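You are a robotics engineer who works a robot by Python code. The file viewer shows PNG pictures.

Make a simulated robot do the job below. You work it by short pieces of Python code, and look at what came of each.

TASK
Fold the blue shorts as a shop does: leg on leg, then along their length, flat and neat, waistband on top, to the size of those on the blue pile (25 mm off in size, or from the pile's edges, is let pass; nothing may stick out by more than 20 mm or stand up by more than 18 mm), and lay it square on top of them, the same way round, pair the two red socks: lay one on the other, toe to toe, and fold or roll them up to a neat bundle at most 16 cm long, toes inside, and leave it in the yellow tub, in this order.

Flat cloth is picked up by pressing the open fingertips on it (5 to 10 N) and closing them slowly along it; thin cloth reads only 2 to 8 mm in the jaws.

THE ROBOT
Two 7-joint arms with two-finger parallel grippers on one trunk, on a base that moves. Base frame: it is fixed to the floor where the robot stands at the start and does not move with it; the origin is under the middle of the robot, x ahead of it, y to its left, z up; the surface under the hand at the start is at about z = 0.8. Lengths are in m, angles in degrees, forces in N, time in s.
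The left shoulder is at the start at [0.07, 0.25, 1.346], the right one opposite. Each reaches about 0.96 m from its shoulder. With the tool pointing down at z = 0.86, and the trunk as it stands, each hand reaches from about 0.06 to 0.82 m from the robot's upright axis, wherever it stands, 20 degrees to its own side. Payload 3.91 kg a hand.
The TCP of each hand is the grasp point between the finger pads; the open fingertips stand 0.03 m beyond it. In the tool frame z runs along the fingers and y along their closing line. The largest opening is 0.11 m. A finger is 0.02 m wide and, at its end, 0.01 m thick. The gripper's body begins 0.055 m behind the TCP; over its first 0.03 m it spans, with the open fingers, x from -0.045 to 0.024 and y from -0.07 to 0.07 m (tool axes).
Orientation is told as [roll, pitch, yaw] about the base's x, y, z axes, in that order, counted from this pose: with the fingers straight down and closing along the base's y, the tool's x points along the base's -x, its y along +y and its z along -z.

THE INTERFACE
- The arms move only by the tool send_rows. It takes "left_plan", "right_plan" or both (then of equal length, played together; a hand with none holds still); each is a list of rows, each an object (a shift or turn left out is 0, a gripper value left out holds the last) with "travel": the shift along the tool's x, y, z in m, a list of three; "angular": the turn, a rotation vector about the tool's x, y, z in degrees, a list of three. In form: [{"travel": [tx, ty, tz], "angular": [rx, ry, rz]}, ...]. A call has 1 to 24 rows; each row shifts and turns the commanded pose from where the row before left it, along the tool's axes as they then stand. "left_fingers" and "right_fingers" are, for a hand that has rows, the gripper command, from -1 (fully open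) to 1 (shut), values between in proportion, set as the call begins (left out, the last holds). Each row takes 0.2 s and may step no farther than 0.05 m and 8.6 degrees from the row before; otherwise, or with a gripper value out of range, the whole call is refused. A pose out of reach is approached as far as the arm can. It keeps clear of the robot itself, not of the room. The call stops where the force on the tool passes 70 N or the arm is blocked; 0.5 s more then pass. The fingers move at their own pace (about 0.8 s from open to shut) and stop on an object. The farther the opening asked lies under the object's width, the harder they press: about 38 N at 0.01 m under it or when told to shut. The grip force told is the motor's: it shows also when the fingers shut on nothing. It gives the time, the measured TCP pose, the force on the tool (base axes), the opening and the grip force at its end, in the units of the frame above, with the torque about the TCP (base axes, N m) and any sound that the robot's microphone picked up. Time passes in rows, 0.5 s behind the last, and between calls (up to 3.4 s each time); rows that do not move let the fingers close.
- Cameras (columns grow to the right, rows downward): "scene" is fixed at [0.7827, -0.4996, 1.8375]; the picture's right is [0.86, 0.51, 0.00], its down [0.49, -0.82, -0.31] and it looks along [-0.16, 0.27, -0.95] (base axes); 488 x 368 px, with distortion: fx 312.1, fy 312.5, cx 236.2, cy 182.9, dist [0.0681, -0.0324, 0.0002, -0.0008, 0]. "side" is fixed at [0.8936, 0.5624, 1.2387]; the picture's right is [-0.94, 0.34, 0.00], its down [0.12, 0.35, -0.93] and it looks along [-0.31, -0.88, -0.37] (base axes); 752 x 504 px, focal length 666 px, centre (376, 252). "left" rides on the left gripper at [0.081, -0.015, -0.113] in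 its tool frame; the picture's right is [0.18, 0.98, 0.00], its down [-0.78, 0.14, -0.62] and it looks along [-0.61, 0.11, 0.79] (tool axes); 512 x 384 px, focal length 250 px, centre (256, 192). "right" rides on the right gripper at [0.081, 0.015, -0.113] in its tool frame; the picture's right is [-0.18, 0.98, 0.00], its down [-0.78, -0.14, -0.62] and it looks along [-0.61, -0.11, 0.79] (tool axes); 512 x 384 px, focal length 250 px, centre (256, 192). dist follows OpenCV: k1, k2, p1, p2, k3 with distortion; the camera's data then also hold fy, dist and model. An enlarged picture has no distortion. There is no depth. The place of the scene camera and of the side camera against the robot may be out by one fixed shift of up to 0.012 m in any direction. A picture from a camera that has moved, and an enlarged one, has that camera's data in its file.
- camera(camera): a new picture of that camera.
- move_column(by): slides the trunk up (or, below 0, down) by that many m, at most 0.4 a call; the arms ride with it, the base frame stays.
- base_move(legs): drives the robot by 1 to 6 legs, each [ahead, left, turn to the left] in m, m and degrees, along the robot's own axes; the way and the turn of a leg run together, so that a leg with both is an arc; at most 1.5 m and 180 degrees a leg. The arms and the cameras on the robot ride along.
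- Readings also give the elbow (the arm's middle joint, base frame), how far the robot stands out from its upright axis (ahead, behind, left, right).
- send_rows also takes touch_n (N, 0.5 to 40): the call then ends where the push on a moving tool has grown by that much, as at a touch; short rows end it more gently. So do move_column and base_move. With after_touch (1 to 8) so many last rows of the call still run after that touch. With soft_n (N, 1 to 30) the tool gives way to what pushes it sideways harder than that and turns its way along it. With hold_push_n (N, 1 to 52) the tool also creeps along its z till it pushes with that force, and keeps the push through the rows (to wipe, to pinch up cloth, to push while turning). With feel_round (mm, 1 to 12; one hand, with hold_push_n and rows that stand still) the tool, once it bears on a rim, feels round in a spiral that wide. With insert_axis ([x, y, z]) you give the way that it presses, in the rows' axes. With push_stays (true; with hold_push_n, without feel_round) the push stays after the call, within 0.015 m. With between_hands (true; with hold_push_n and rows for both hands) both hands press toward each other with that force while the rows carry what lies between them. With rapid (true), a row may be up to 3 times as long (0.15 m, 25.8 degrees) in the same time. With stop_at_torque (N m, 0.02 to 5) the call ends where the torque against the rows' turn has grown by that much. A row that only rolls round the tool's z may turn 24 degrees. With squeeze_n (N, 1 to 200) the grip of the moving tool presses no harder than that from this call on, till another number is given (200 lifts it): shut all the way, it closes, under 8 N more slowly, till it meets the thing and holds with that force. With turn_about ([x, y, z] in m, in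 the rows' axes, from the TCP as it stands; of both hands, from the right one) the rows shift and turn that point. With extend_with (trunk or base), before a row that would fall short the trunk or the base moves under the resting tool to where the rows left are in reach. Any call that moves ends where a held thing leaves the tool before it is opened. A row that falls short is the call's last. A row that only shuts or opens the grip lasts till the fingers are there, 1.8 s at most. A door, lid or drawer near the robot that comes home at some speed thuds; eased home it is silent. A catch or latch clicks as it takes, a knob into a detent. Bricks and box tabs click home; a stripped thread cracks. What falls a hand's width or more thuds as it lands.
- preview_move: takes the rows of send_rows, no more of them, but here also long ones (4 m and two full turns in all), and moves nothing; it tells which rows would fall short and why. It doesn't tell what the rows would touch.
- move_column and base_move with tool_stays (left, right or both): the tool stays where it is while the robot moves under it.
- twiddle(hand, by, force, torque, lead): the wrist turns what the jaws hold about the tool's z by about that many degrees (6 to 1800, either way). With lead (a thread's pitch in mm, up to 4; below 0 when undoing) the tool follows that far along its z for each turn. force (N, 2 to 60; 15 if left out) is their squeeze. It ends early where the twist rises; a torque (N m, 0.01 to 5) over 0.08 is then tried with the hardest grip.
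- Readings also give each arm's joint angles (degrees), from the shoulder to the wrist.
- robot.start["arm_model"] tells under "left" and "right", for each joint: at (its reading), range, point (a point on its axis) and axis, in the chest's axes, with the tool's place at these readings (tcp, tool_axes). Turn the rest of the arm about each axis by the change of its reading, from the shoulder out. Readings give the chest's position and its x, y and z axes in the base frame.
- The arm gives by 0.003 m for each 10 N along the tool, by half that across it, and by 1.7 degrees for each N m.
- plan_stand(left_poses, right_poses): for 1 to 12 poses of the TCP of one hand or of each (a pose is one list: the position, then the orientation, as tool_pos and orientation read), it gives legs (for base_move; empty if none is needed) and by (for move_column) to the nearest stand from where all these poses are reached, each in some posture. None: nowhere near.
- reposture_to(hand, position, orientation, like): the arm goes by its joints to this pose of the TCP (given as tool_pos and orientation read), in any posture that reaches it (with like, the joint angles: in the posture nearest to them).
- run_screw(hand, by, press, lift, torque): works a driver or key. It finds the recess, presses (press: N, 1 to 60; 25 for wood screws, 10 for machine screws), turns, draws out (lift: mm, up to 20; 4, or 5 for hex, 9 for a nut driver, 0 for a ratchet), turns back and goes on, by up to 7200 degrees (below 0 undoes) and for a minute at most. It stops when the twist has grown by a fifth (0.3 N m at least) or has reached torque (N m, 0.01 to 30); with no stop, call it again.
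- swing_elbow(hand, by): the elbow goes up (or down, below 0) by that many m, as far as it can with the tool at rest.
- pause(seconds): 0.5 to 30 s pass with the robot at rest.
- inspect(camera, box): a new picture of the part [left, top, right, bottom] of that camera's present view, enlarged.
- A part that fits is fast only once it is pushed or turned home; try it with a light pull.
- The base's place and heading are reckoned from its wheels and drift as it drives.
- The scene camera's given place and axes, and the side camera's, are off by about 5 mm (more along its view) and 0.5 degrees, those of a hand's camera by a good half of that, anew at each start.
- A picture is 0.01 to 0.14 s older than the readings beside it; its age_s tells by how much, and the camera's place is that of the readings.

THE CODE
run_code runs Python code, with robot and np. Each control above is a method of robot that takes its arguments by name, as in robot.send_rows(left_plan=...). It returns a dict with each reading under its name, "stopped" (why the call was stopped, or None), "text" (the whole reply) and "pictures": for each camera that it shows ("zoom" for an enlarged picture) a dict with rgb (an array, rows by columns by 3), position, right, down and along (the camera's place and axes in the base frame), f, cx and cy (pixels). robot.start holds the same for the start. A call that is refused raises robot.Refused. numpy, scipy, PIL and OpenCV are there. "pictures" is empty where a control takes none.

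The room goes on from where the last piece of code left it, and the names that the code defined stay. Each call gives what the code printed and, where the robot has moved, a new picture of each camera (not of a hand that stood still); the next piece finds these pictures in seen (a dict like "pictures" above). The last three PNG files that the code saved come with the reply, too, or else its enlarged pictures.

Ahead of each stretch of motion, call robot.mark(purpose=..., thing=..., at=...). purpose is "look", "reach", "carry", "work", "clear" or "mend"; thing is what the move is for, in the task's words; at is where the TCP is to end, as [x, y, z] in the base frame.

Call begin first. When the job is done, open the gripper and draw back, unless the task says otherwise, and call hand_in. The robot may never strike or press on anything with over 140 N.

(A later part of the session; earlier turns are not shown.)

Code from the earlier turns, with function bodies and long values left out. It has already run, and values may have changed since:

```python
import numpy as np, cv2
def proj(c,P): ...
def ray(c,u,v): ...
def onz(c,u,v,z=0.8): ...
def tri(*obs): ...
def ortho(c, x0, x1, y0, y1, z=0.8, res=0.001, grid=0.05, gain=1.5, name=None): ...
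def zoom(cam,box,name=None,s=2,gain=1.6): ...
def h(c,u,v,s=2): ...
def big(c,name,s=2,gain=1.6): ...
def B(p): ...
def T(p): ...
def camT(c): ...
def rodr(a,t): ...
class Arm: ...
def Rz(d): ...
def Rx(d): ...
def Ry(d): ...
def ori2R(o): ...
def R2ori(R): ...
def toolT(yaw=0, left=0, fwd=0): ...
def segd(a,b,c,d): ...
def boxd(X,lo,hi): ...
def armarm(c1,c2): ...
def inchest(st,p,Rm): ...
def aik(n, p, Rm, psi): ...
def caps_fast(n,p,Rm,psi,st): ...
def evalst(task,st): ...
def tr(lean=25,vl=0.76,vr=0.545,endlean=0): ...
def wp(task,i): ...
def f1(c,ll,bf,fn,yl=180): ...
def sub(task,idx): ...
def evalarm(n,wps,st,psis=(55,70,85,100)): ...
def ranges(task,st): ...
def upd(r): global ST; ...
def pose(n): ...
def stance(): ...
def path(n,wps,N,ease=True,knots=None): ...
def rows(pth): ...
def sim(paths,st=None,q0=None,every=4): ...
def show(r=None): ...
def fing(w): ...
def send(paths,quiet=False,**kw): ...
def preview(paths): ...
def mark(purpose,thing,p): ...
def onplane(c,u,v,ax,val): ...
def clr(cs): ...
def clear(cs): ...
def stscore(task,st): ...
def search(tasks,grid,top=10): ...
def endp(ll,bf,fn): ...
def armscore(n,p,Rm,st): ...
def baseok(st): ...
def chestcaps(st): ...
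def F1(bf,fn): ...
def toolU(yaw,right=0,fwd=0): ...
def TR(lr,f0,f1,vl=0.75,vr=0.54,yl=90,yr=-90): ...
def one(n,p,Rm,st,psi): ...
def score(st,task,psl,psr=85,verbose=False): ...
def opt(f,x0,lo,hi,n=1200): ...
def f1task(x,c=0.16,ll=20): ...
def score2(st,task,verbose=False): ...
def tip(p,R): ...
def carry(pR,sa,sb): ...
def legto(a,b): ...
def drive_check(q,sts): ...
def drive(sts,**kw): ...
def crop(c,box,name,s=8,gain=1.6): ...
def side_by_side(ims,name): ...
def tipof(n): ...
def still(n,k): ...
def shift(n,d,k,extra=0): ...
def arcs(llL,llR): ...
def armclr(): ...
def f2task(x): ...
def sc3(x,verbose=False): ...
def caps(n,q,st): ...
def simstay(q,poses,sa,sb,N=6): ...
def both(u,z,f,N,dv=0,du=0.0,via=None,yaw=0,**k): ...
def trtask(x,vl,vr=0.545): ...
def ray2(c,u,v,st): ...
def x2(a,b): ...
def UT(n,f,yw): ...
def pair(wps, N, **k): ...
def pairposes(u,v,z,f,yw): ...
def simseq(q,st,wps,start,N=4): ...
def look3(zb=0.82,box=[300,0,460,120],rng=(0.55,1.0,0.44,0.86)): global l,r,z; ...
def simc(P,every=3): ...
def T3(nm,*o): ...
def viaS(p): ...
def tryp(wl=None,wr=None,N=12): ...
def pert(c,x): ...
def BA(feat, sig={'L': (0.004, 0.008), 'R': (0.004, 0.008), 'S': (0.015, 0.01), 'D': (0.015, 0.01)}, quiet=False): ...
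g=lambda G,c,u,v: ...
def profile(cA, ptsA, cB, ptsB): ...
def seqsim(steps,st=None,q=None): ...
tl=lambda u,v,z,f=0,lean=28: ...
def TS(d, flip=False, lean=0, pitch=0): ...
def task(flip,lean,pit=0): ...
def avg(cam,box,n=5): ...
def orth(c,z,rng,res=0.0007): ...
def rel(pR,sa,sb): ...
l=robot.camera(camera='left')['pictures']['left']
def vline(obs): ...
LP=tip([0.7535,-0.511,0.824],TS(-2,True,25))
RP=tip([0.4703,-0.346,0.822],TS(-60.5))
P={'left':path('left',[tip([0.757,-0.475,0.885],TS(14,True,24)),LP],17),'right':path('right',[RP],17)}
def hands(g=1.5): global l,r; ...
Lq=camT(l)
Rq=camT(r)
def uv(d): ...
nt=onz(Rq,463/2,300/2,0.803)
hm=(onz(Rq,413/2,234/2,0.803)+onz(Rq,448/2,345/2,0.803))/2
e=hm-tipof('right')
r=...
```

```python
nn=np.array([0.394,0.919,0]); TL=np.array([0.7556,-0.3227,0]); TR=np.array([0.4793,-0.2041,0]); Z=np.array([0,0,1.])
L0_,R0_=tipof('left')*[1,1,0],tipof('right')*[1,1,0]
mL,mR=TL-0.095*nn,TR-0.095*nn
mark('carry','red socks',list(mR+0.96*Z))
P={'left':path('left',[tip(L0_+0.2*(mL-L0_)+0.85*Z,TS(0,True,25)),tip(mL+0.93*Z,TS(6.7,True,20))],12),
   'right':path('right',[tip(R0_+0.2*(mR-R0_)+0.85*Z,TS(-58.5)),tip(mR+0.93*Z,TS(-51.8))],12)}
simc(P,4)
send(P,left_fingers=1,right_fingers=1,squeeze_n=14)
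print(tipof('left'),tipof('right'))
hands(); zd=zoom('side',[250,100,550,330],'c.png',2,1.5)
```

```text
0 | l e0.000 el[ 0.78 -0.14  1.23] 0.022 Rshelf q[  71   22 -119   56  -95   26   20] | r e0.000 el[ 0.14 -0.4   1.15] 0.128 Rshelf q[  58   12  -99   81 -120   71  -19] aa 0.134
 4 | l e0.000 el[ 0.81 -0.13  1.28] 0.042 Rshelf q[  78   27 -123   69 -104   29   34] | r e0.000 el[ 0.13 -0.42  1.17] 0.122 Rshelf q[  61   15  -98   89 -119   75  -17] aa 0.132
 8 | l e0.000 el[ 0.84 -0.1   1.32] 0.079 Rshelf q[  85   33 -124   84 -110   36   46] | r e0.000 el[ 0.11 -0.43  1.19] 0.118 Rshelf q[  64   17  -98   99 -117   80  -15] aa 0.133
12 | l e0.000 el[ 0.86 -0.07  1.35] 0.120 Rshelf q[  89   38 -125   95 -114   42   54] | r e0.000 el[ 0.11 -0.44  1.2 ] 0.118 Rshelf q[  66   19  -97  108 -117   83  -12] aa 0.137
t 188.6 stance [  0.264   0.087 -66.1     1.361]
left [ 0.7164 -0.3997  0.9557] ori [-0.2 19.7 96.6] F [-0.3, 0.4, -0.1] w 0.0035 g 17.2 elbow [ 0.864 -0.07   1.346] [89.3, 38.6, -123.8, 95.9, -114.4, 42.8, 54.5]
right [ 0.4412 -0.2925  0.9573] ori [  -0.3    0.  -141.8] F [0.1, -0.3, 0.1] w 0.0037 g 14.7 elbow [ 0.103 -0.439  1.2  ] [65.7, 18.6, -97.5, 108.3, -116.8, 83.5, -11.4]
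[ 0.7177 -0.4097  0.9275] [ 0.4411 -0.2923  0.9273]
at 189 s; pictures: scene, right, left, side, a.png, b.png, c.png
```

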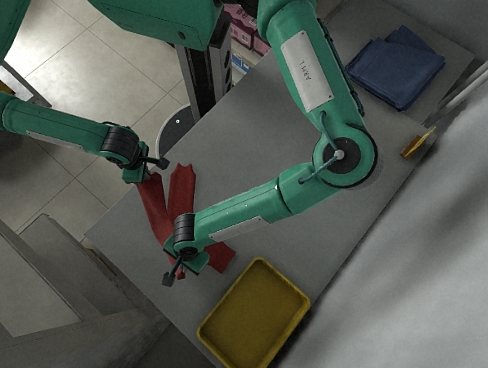

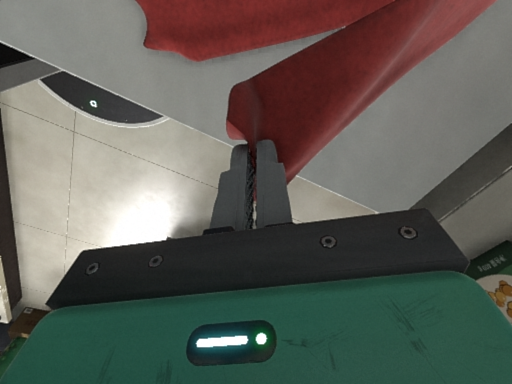

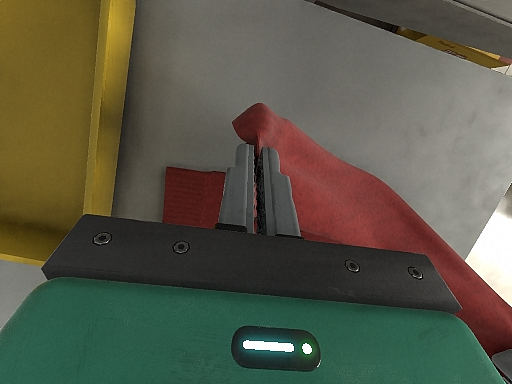

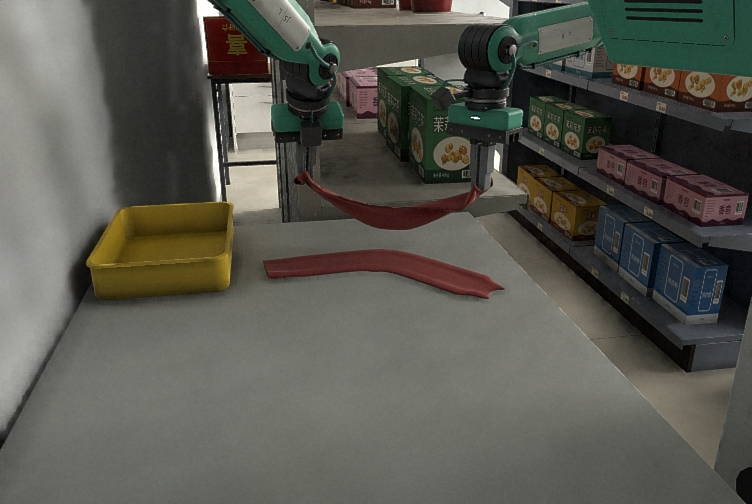

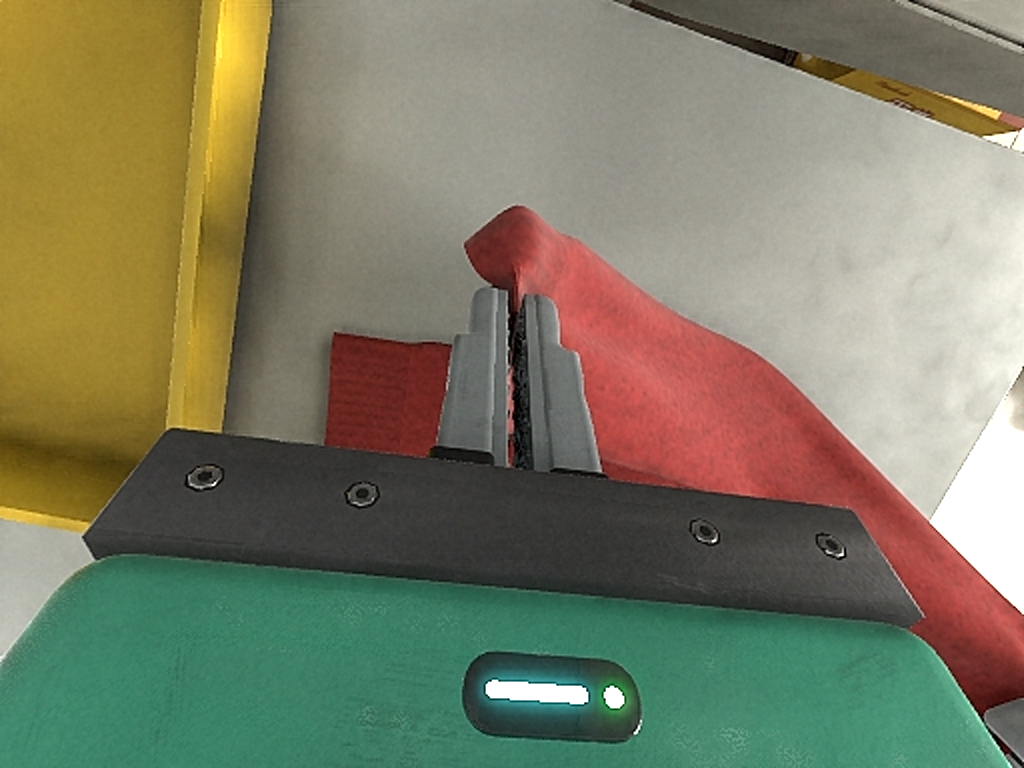

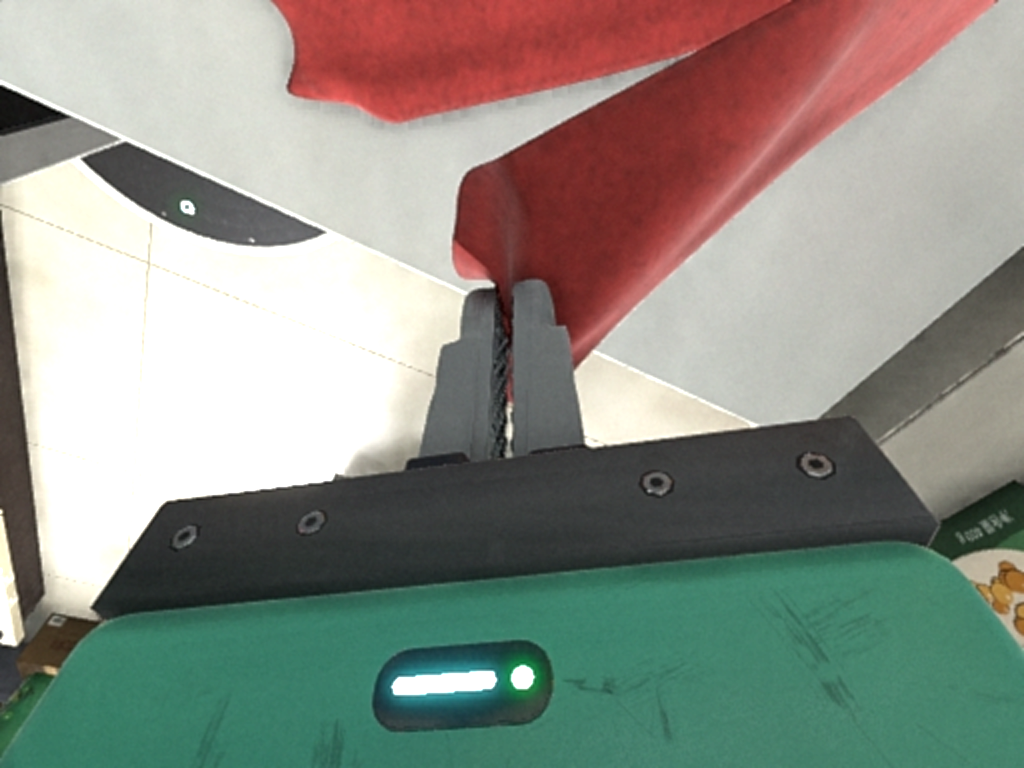

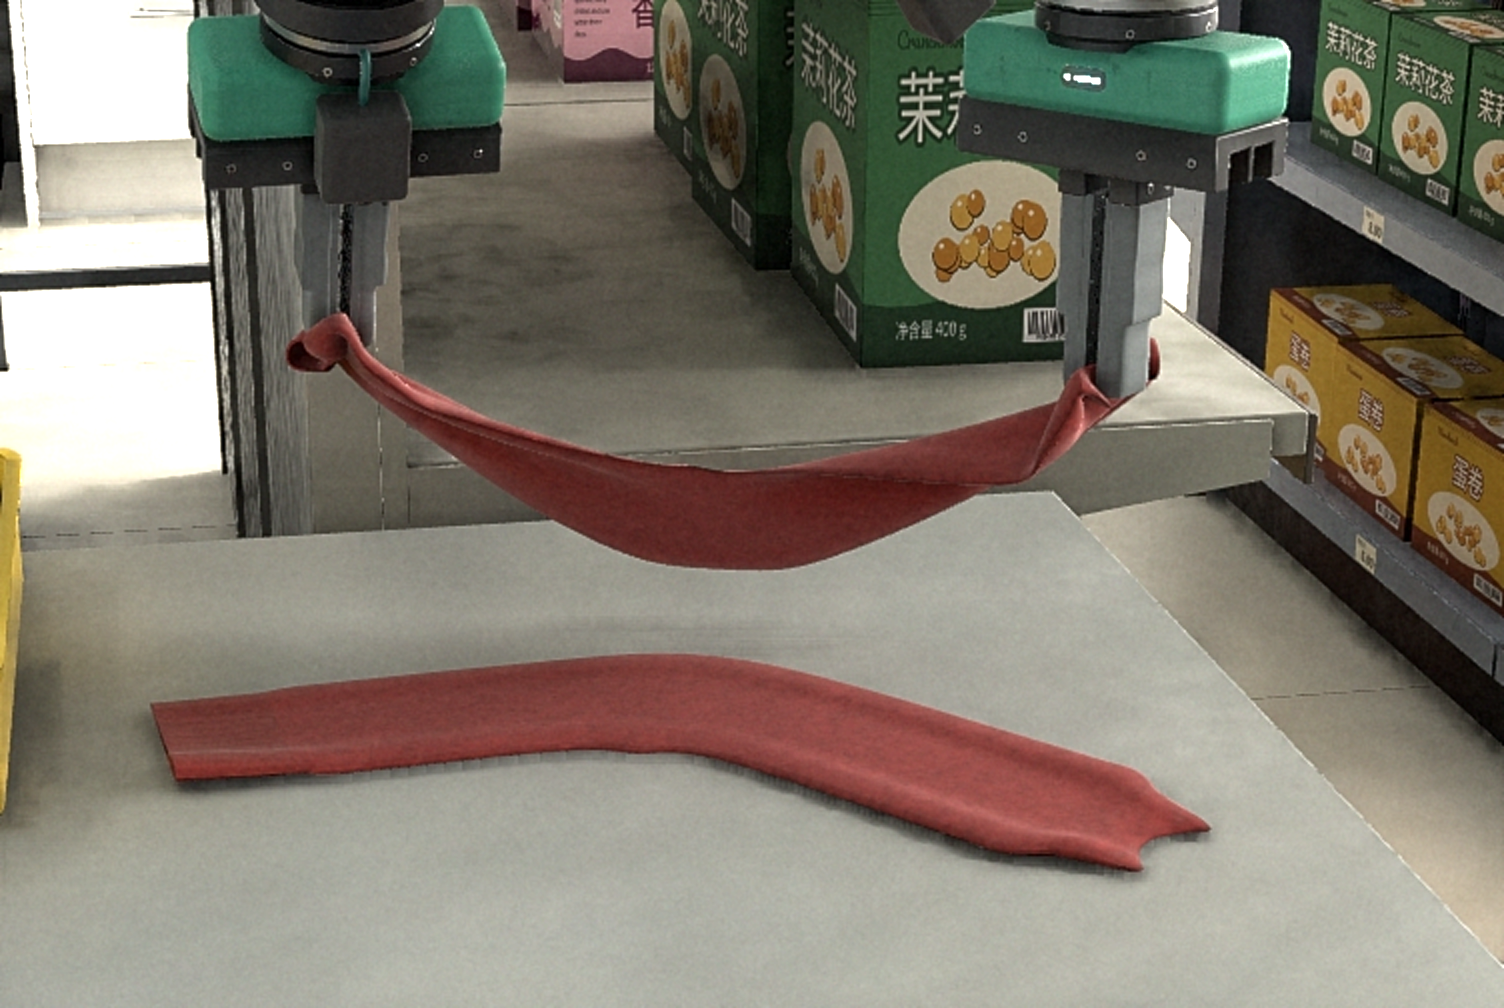

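```python
Dq=camT(zd); Lq=camT(l)
zs=zoom('scene',[110,150,260,300],'a.png',2,1.7); Ss=camT(zs)
for a in [(720,568),(755,570),(790,567)]:
    for b in [(715,330),(750,350),(780,372)]:
        p,e=tri(h(Dq,*a),h(Lq,*b)); print(a,b,np.round(p,3),round(e[0],4),'n',round((p-TR)@nn,3))
print('sock1 heel',np.round(onz(Dq,665/2,655/2,0.812),3), (onz(Dq,665/2,655/2,0.812)-TR)@nn)
```

```text
(720, 568) (715, 330) [ 0.574 -0.413  0.821] 0.0164 n -0.155
(720, 568) (750, 350) [ 0.565 -0.409  0.827] 0.0057 n -0.154
(720, 568) (780, 372) [ 0.559 -0.403  0.834] 0.0034 n -0.151
(755, 570) (715, 330) [ 0.565 -0.412  0.817] 0.0226 n -0.157
(755, 570) (750, 350) [ 0.556 -0.408  0.823] 0.0116 n -0.157
(755, 570) (780, 372) [ 0.549 -0.402  0.83 ] 0.0021 n -0.155
(790, 567) (715, 330) [ 0.556 -0.411  0.815] 0.0292 n -0.16
(790, 567) (750, 350) [ 0.547 -0.407  0.82 ] 0.018 n -0.16
(790, 567) (780, 372) [ 0.539 -0.402  0.827] 0.0083 n -0.158
sock1 heel [ 0.592 -0.362  0.812] -0.10040652710807015
at 189 s; pictures: a.png
```

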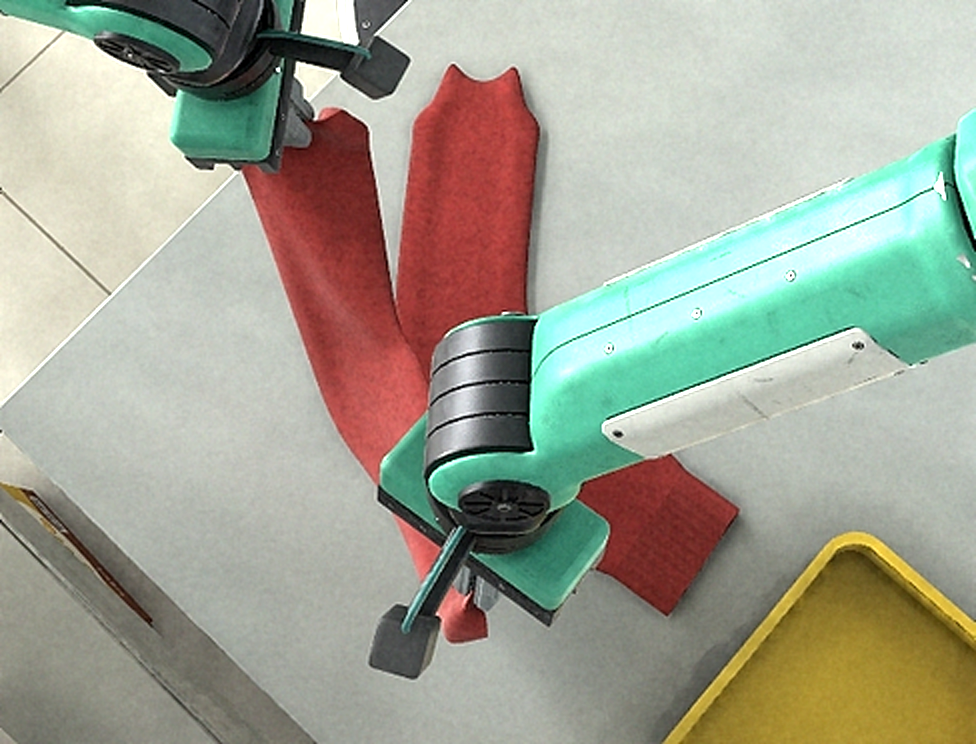

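```python
arc=[(-0.06,0.912,20),(-0.032,0.884,19),(-0.011,0.852,18),(0.0,0.815,17)]
mark('carry','red socks',list(TR+0.845*Z))
P={'left':path('left',[tip(TL+a*nn+(zz+0.002)*Z,TS(6.7,True,le,-4)) for a,zz,le in arc],14),
   'right':path('right',[tip(TR+a*nn+zz*Z,TS(-51.8)) for a,zz,le in arc],14)}
simc(P,5)
send(P)
print(tipof('left'),tipof('right'))
hands(); zd=zoom('side',[250,150,550,350],'c.png',2,1.5)
```

```text
0 | l e0.000 el[ 0.87 -0.07  1.34] 0.119 Rshelf q[  89   38 -124   95 -114   43   54] | r e0.000 el[ 0.11 -0.44  1.2 ] 0.118 Rshelf q[  66   19  -97  108 -116   83  -12] aa 0.136
 5 | l e0.000 el[ 0.88 -0.05  1.34] 0.117 wall q[  88   42 -126  100 -123   44   60] | r e0.000 el[ 0.14 -0.42  1.18] 0.113 Rshelf q[  63   14 -100  106 -120   83   -7] aa 0.131
10 | l e0.000 el[ 0.88 -0.04  1.31] 0.114 wall q[  83   43 -128   98 -128   41   61] | r e0.000 el[ 0.16 -0.4   1.15] 0.125 Rshelf q[  58    9 -103  101 -125   80   -5] aa 0.132
14 | l e0.000 el[ 0.88 -0.04  1.29] 0.119 wall q[  79   42 -129   94 -129   38   61] | r e0.000 el[ 0.17 -0.38  1.13] 0.138 Rshelf q[  55    7 -105   96 -128   77   -6] aa 0.132
t 192.9 stance [  0.264   0.087 -66.1     1.361]
left [ 0.7524 -0.3146  0.8454] ori [-4.3 17.4 95.4] F [-0.2, 0.3, 0.4] w 0.0035 g 16.4 elbow [ 0.878 -0.027  1.28 ] [76.5, 43.9, -124.4, 94.7, -131.0, 40.4, 59.6]
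right [ 0.48   -0.204   0.8447] ori [   0.3    0.1 -141.7] F [-0.2, -0.3, 0.3] w 0.0037 g 14.5 elbow [ 0.166 -0.381  1.127] [54.9, 6.8, -105.2, 96.6, -128.4, 77.6, -5.3]
[ 0.7555 -0.3233  0.8169] [ 0.4802 -0.2041  0.8147]
at 193 s; pictures: scene, right, left, side, a.png, b.png, c.png
```

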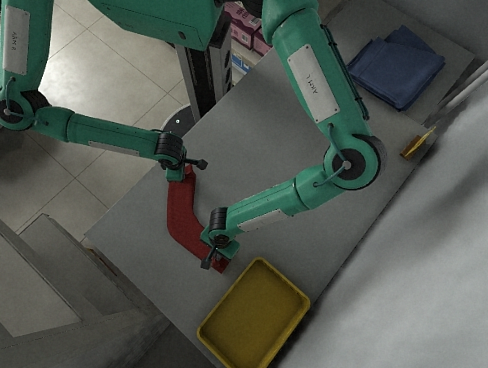

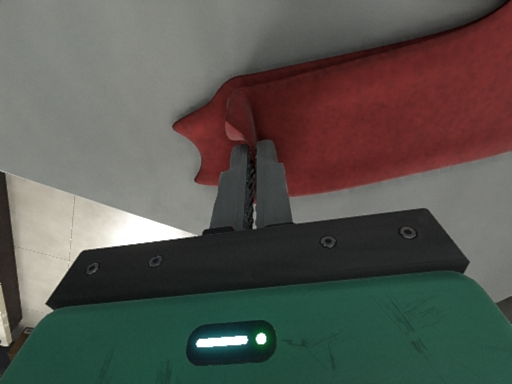

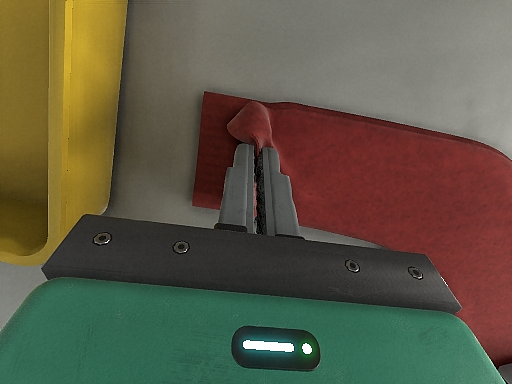

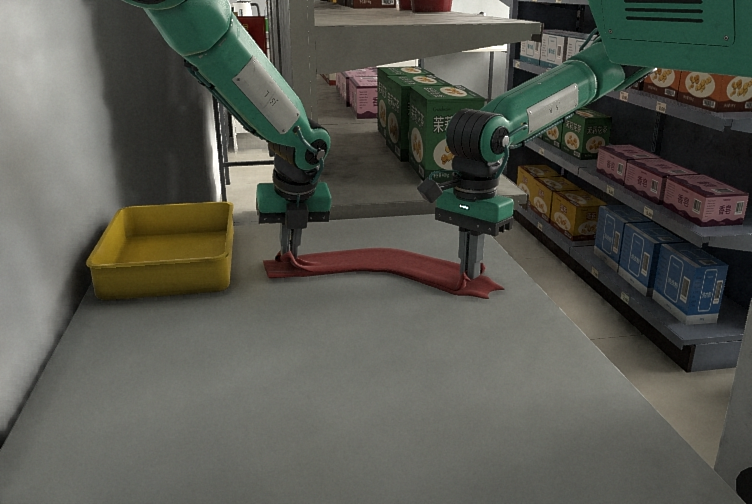

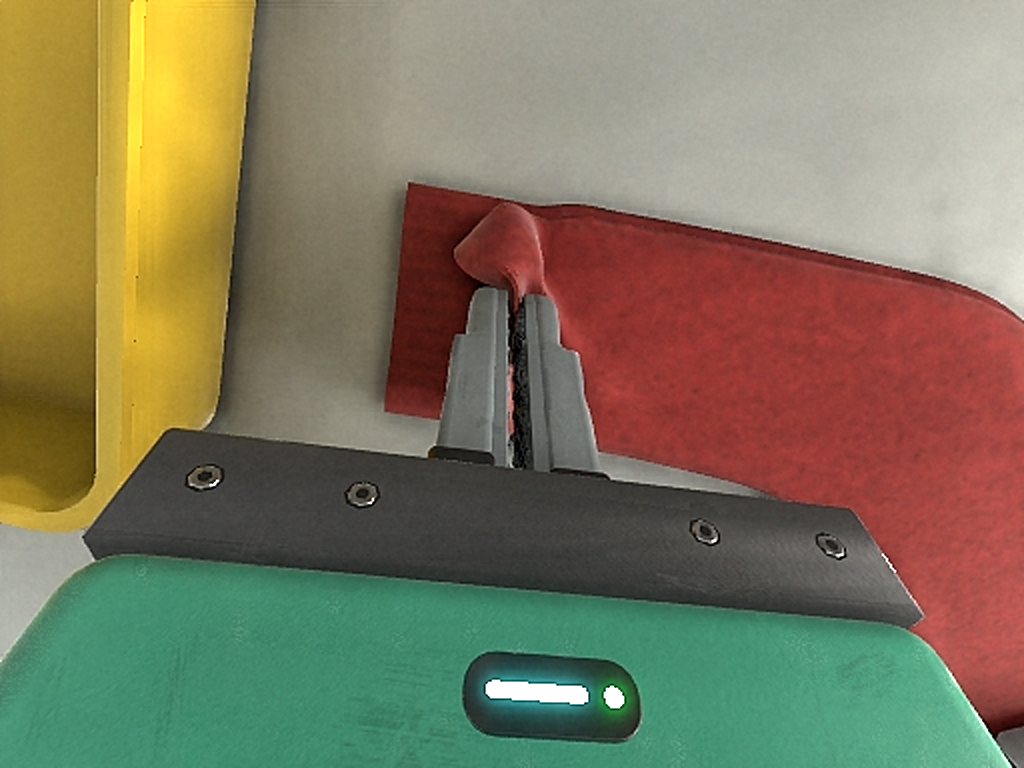

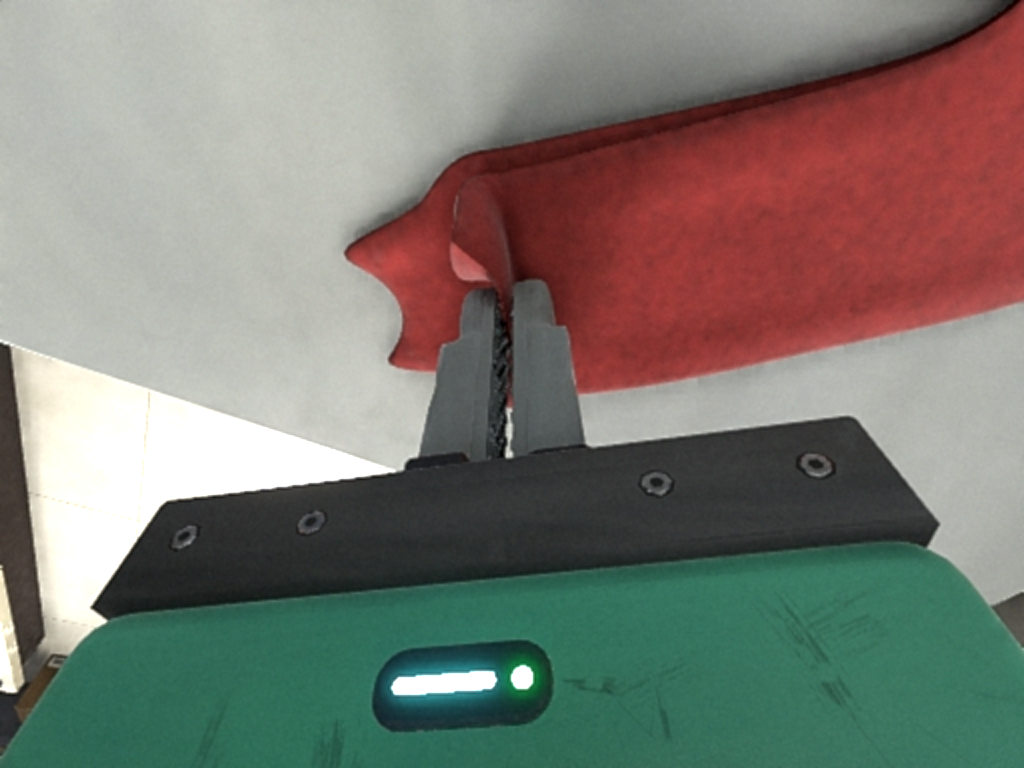

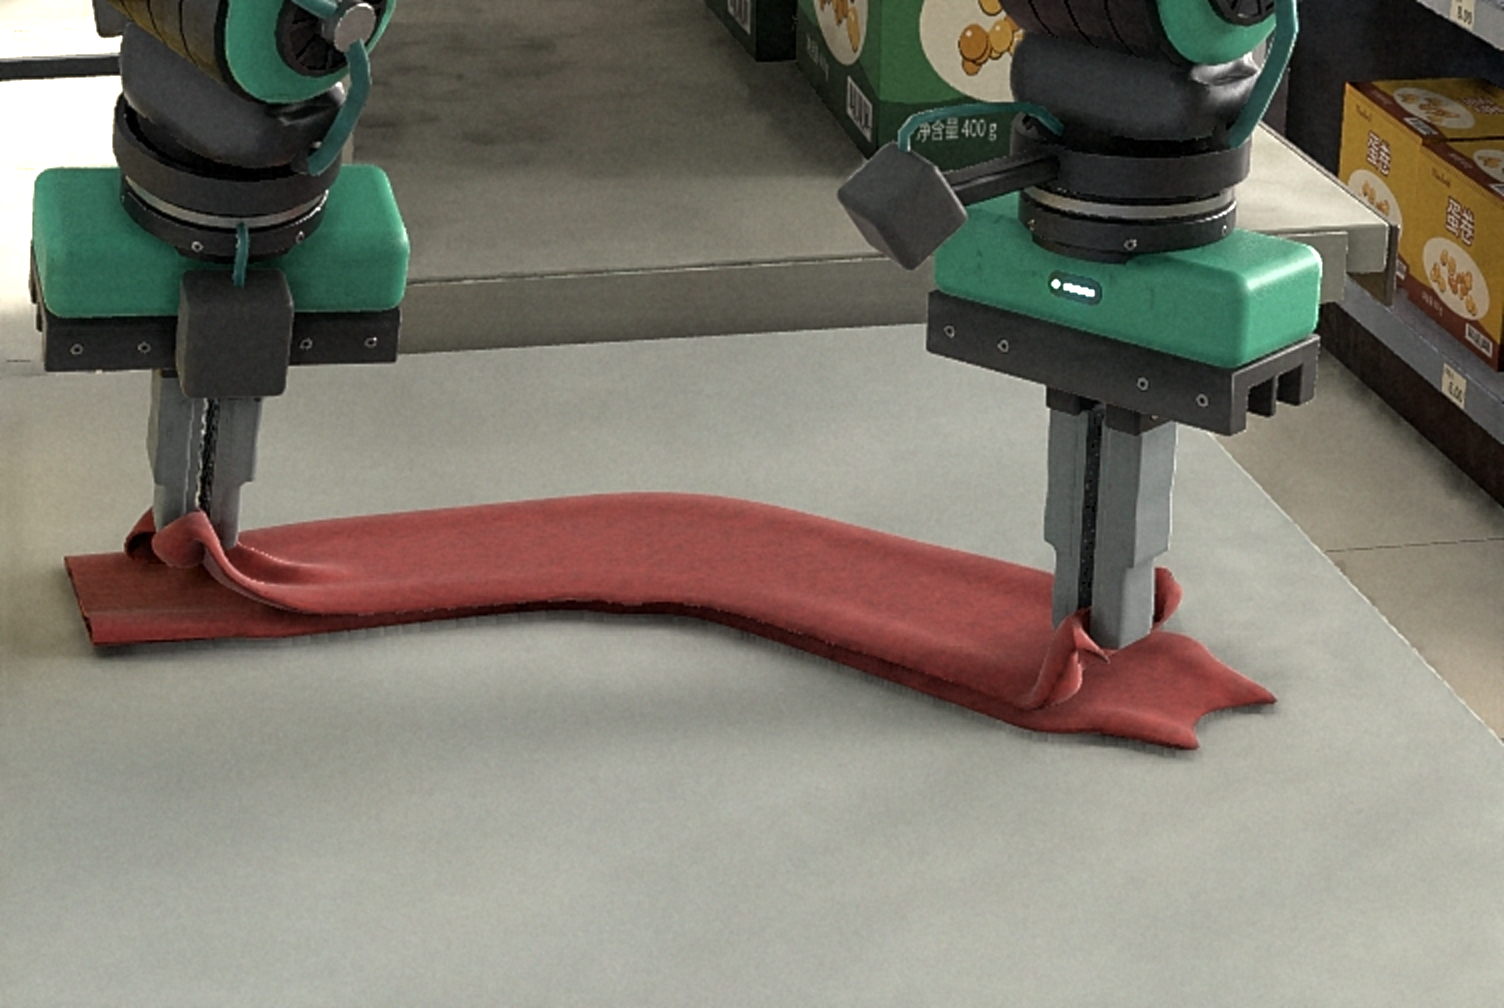

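```python
mark('work','red socks',[0.47,-0.191,0.845])
P={'left':path('left',[tip(TL+0.019*uv(6.7)+0.817*Z,TS(6.7,True,10,-4))],6,ease=False),
   'right':path('right',[tip(TR-0.017*uv(-51.8)+0.815*Z,TS(-51.8))],6,ease=False)}
send(P,left_fingers=fing(0.05),right_fingers=fing(0.05),squeeze_n=200)
print(tipof('left'),tipof('right'))
hands(); zd=zoom('side',[250,150,550,350],'c.png',2,1.5)
```

```text
t 194.4 stance [  0.264   0.087 -66.1     1.361]
left [ 0.7718 -0.3162  0.847 ] ori [-4.   9.4 95.8] F [-0.3, 0.3, -0.3] w 0.0504 g 0.0 elbow [ 0.874 -0.035  1.283] [77.2, 42.8, -122.9, 89.5, -114.9, 44.3, 45.1]
right [ 0.468 -0.191  0.845] ori [   0.3    0.  -141.7] F [-0.1, -0.3, 0.1] w 0.0499 g 0.0 elbow [ 0.161 -0.38   1.124] [54.2, 7.4, -106.0, 99.1, -129.7, 78.3, -3.2]
[ 0.7744 -0.3209  0.8175] [ 0.4681 -0.1911  0.815 ]
at 194 s; pictures: scene, right, left, side, a.png, b.png, c.png
```

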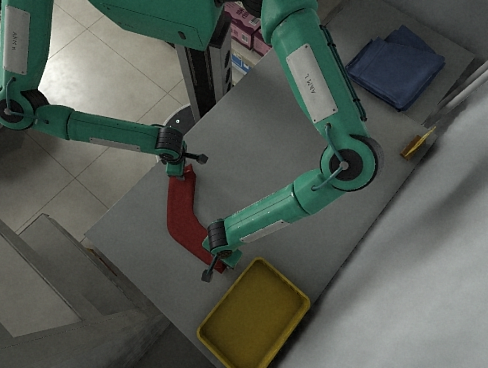

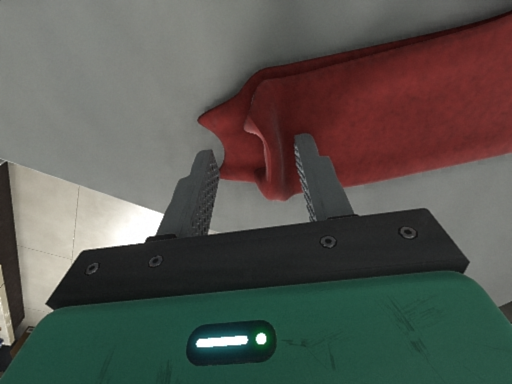

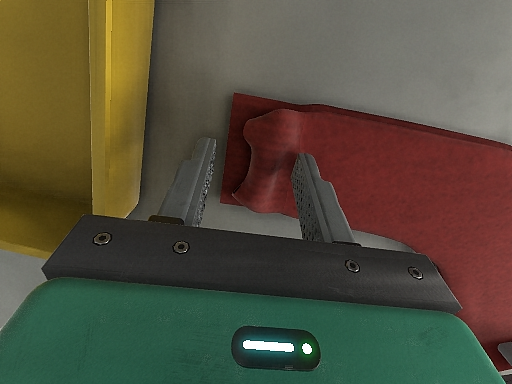

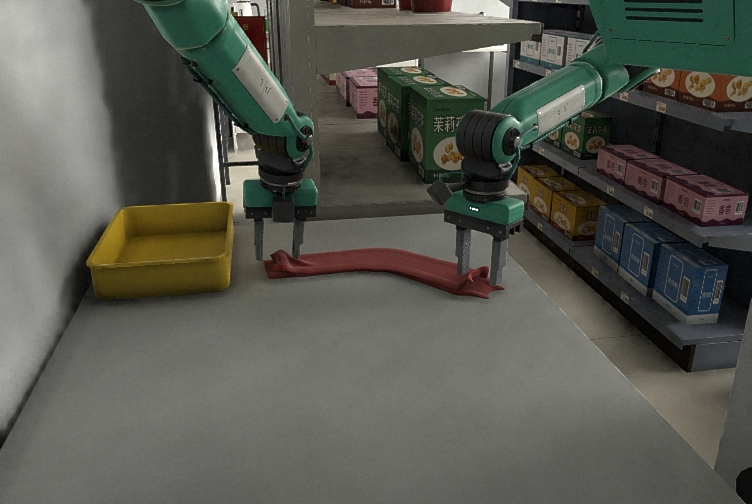

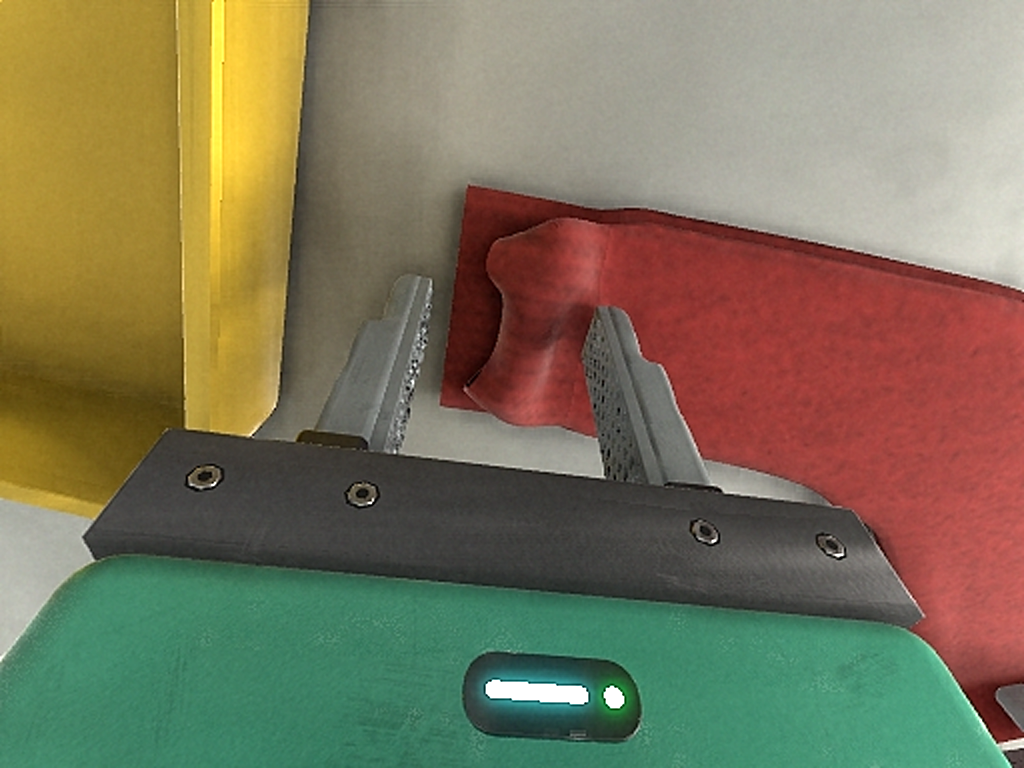

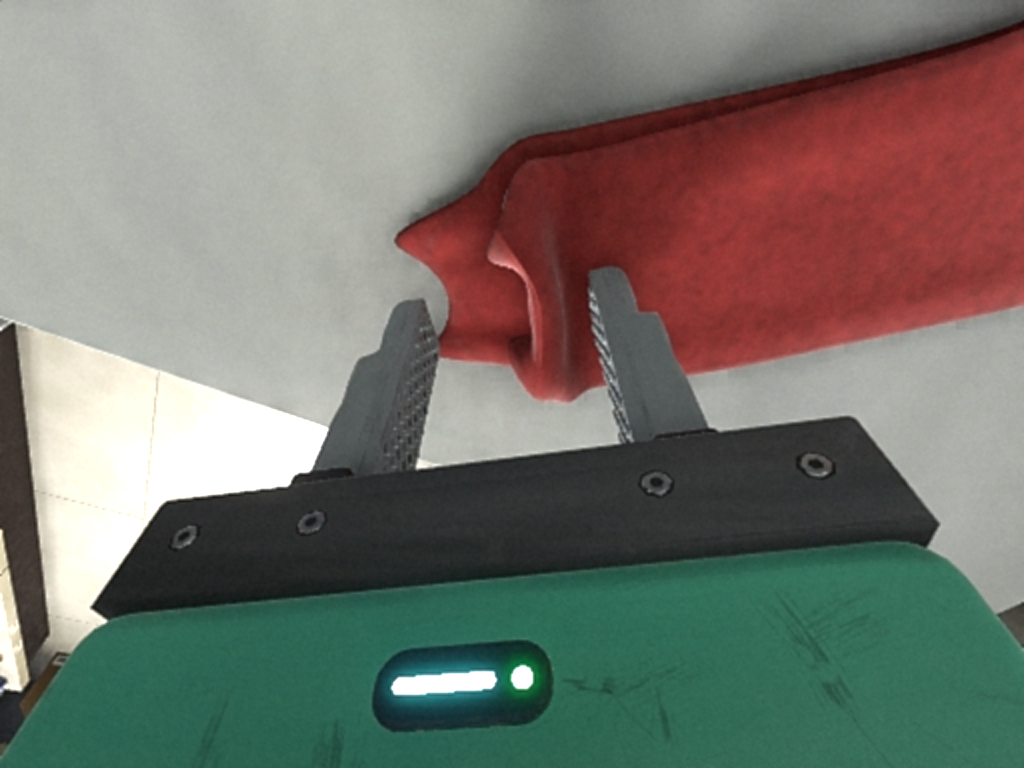

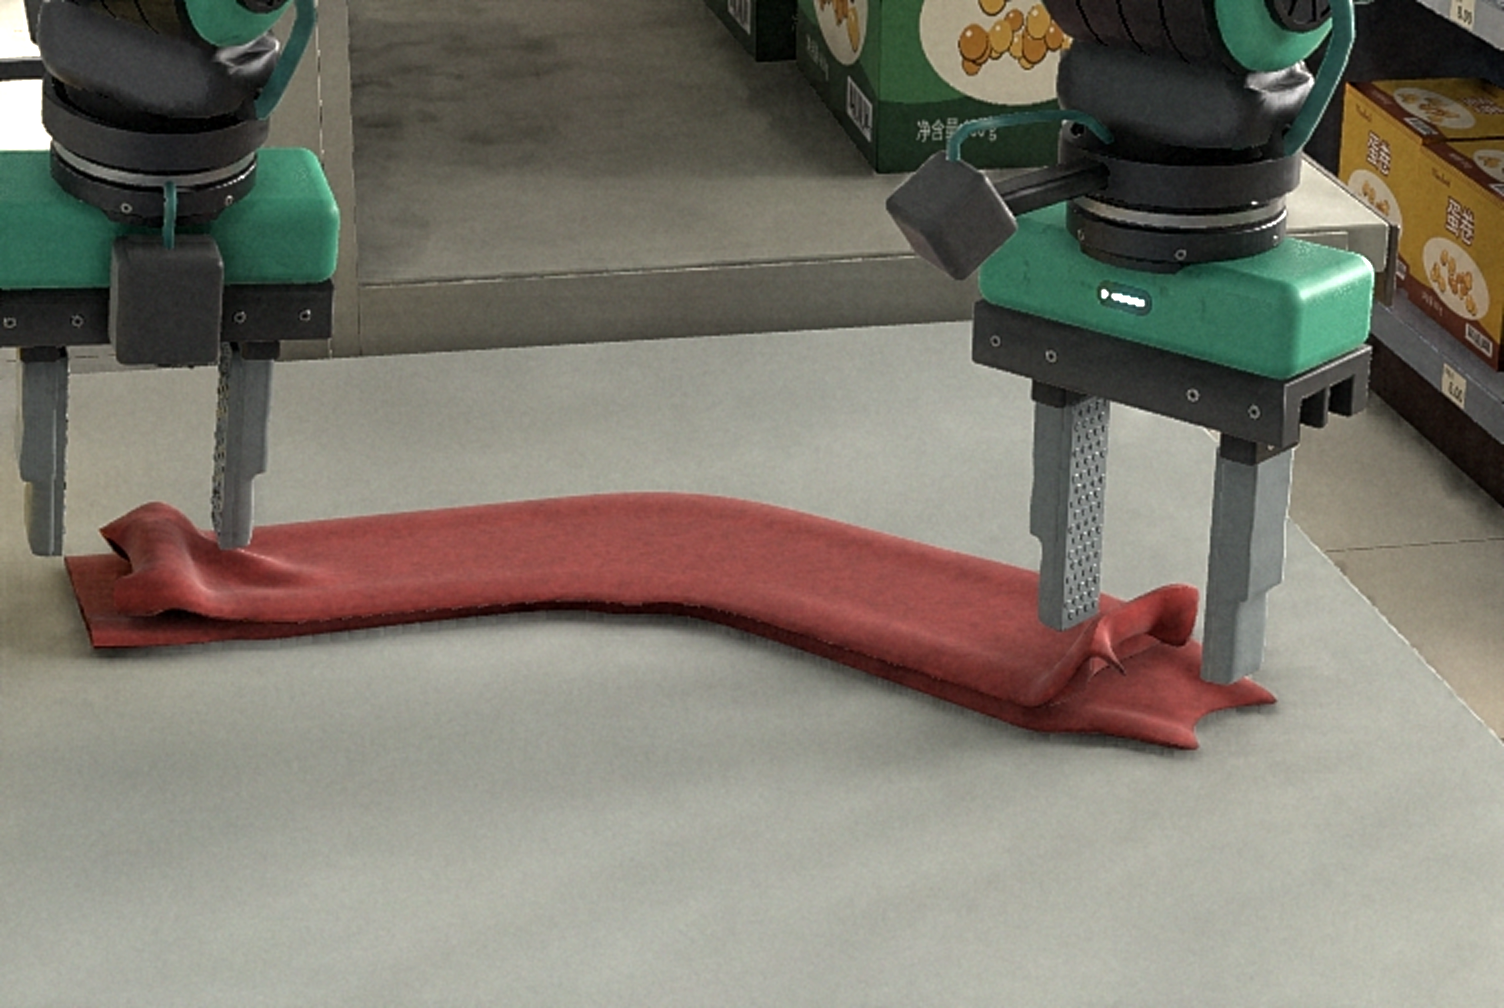

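```python
Rq=camT(r); Lq=camT(l); dF=-51.8
nt=onz(Rq,449/2,303/2,0.803); e=nt-tipof('right'); print('notch along/across',e@uv(dF),e@uv(dF+90))
for p in [(468,185),(441,405)]: print('cuff',np.round(onz(Lq,p[0]/2,p[1]/2,0.805),4))
corr=(e@uv(dF)+0.020)*uv(dF); print(corr)
mark('reach','red socks',[0.48,-0.206,0.832])
r=send({'right':shift('right',corr+[0,0,-0.008],2,5)},hold_push_n=7)
print(tipof('right'))
r=send({'right':shift('right',0.020*uv(dF),14,2)},hold_push_n=6,right_fingers=1,squeeze_n=7.5)
print(tipof('right'))
r=robot.camera(camera='right')['pictures']['right']; big(r,'a.png',2,1.5); zd=zoom('side',[380,220,540,327],'c.png',2,1.5)
```

```text
notch along/across -0.02179730509726317 0.001151173105151218
cuff [ 0.7977 -0.3528  0.805 ]
cuff [ 0.7882 -0.2721  0.805 ]
[-0.0011  0.0014 -0.    ]
t 196.0 stance [  0.264   0.088 -66.1     1.361]
left [ 0.7715 -0.316   0.8468] ori [-4.   9.4 95.8] F [-0.3, 0.2, -0.3] w 0.0504 g 0.1 elbow [ 0.874 -0.035  1.283] [77.2, 42.8, -122.9, 89.4, -114.9, 44.2, 45.1]
right [ 0.4674 -0.1891  0.8316] ori [   0.7    0.1 -141.8] F [0.1, -1.0, 7.2] w 0.0499 g 0.7 elbow [ 0.16  -0.376  1.118] [53.2, 7.2, -106.7, 97.6, -131.0, 77.0, -3.4]
[ 0.4677 -0.1894  0.8016]
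t 199.8 stance [  0.263   0.088 -66.1     1.361]
left [ 0.7715 -0.3159  0.8471] ori [-4.1  9.4 95.8] F [-0.3, 0.2, -0.3] w 0.0504 g 0.0 elbow [ 0.874 -0.035  1.283] [77.2, 42.8, -122.9, 89.4, -114.9, 44.2, 45.1]
right [ 0.479 -0.204  0.832] ori [   0.1   -0.1 -141.6] F [-1.1, 1.5, 7.6] w 0.0037 g 8.7 elbow [ 0.167 -0.377  1.122] [54.1, 6.5, -105.8, 94.8, -128.8, 76.5, -6.2]
[ 0.479  -0.2041  0.802 ]
at 200 s; pictures: scene, right, side, a.png, c.png
```

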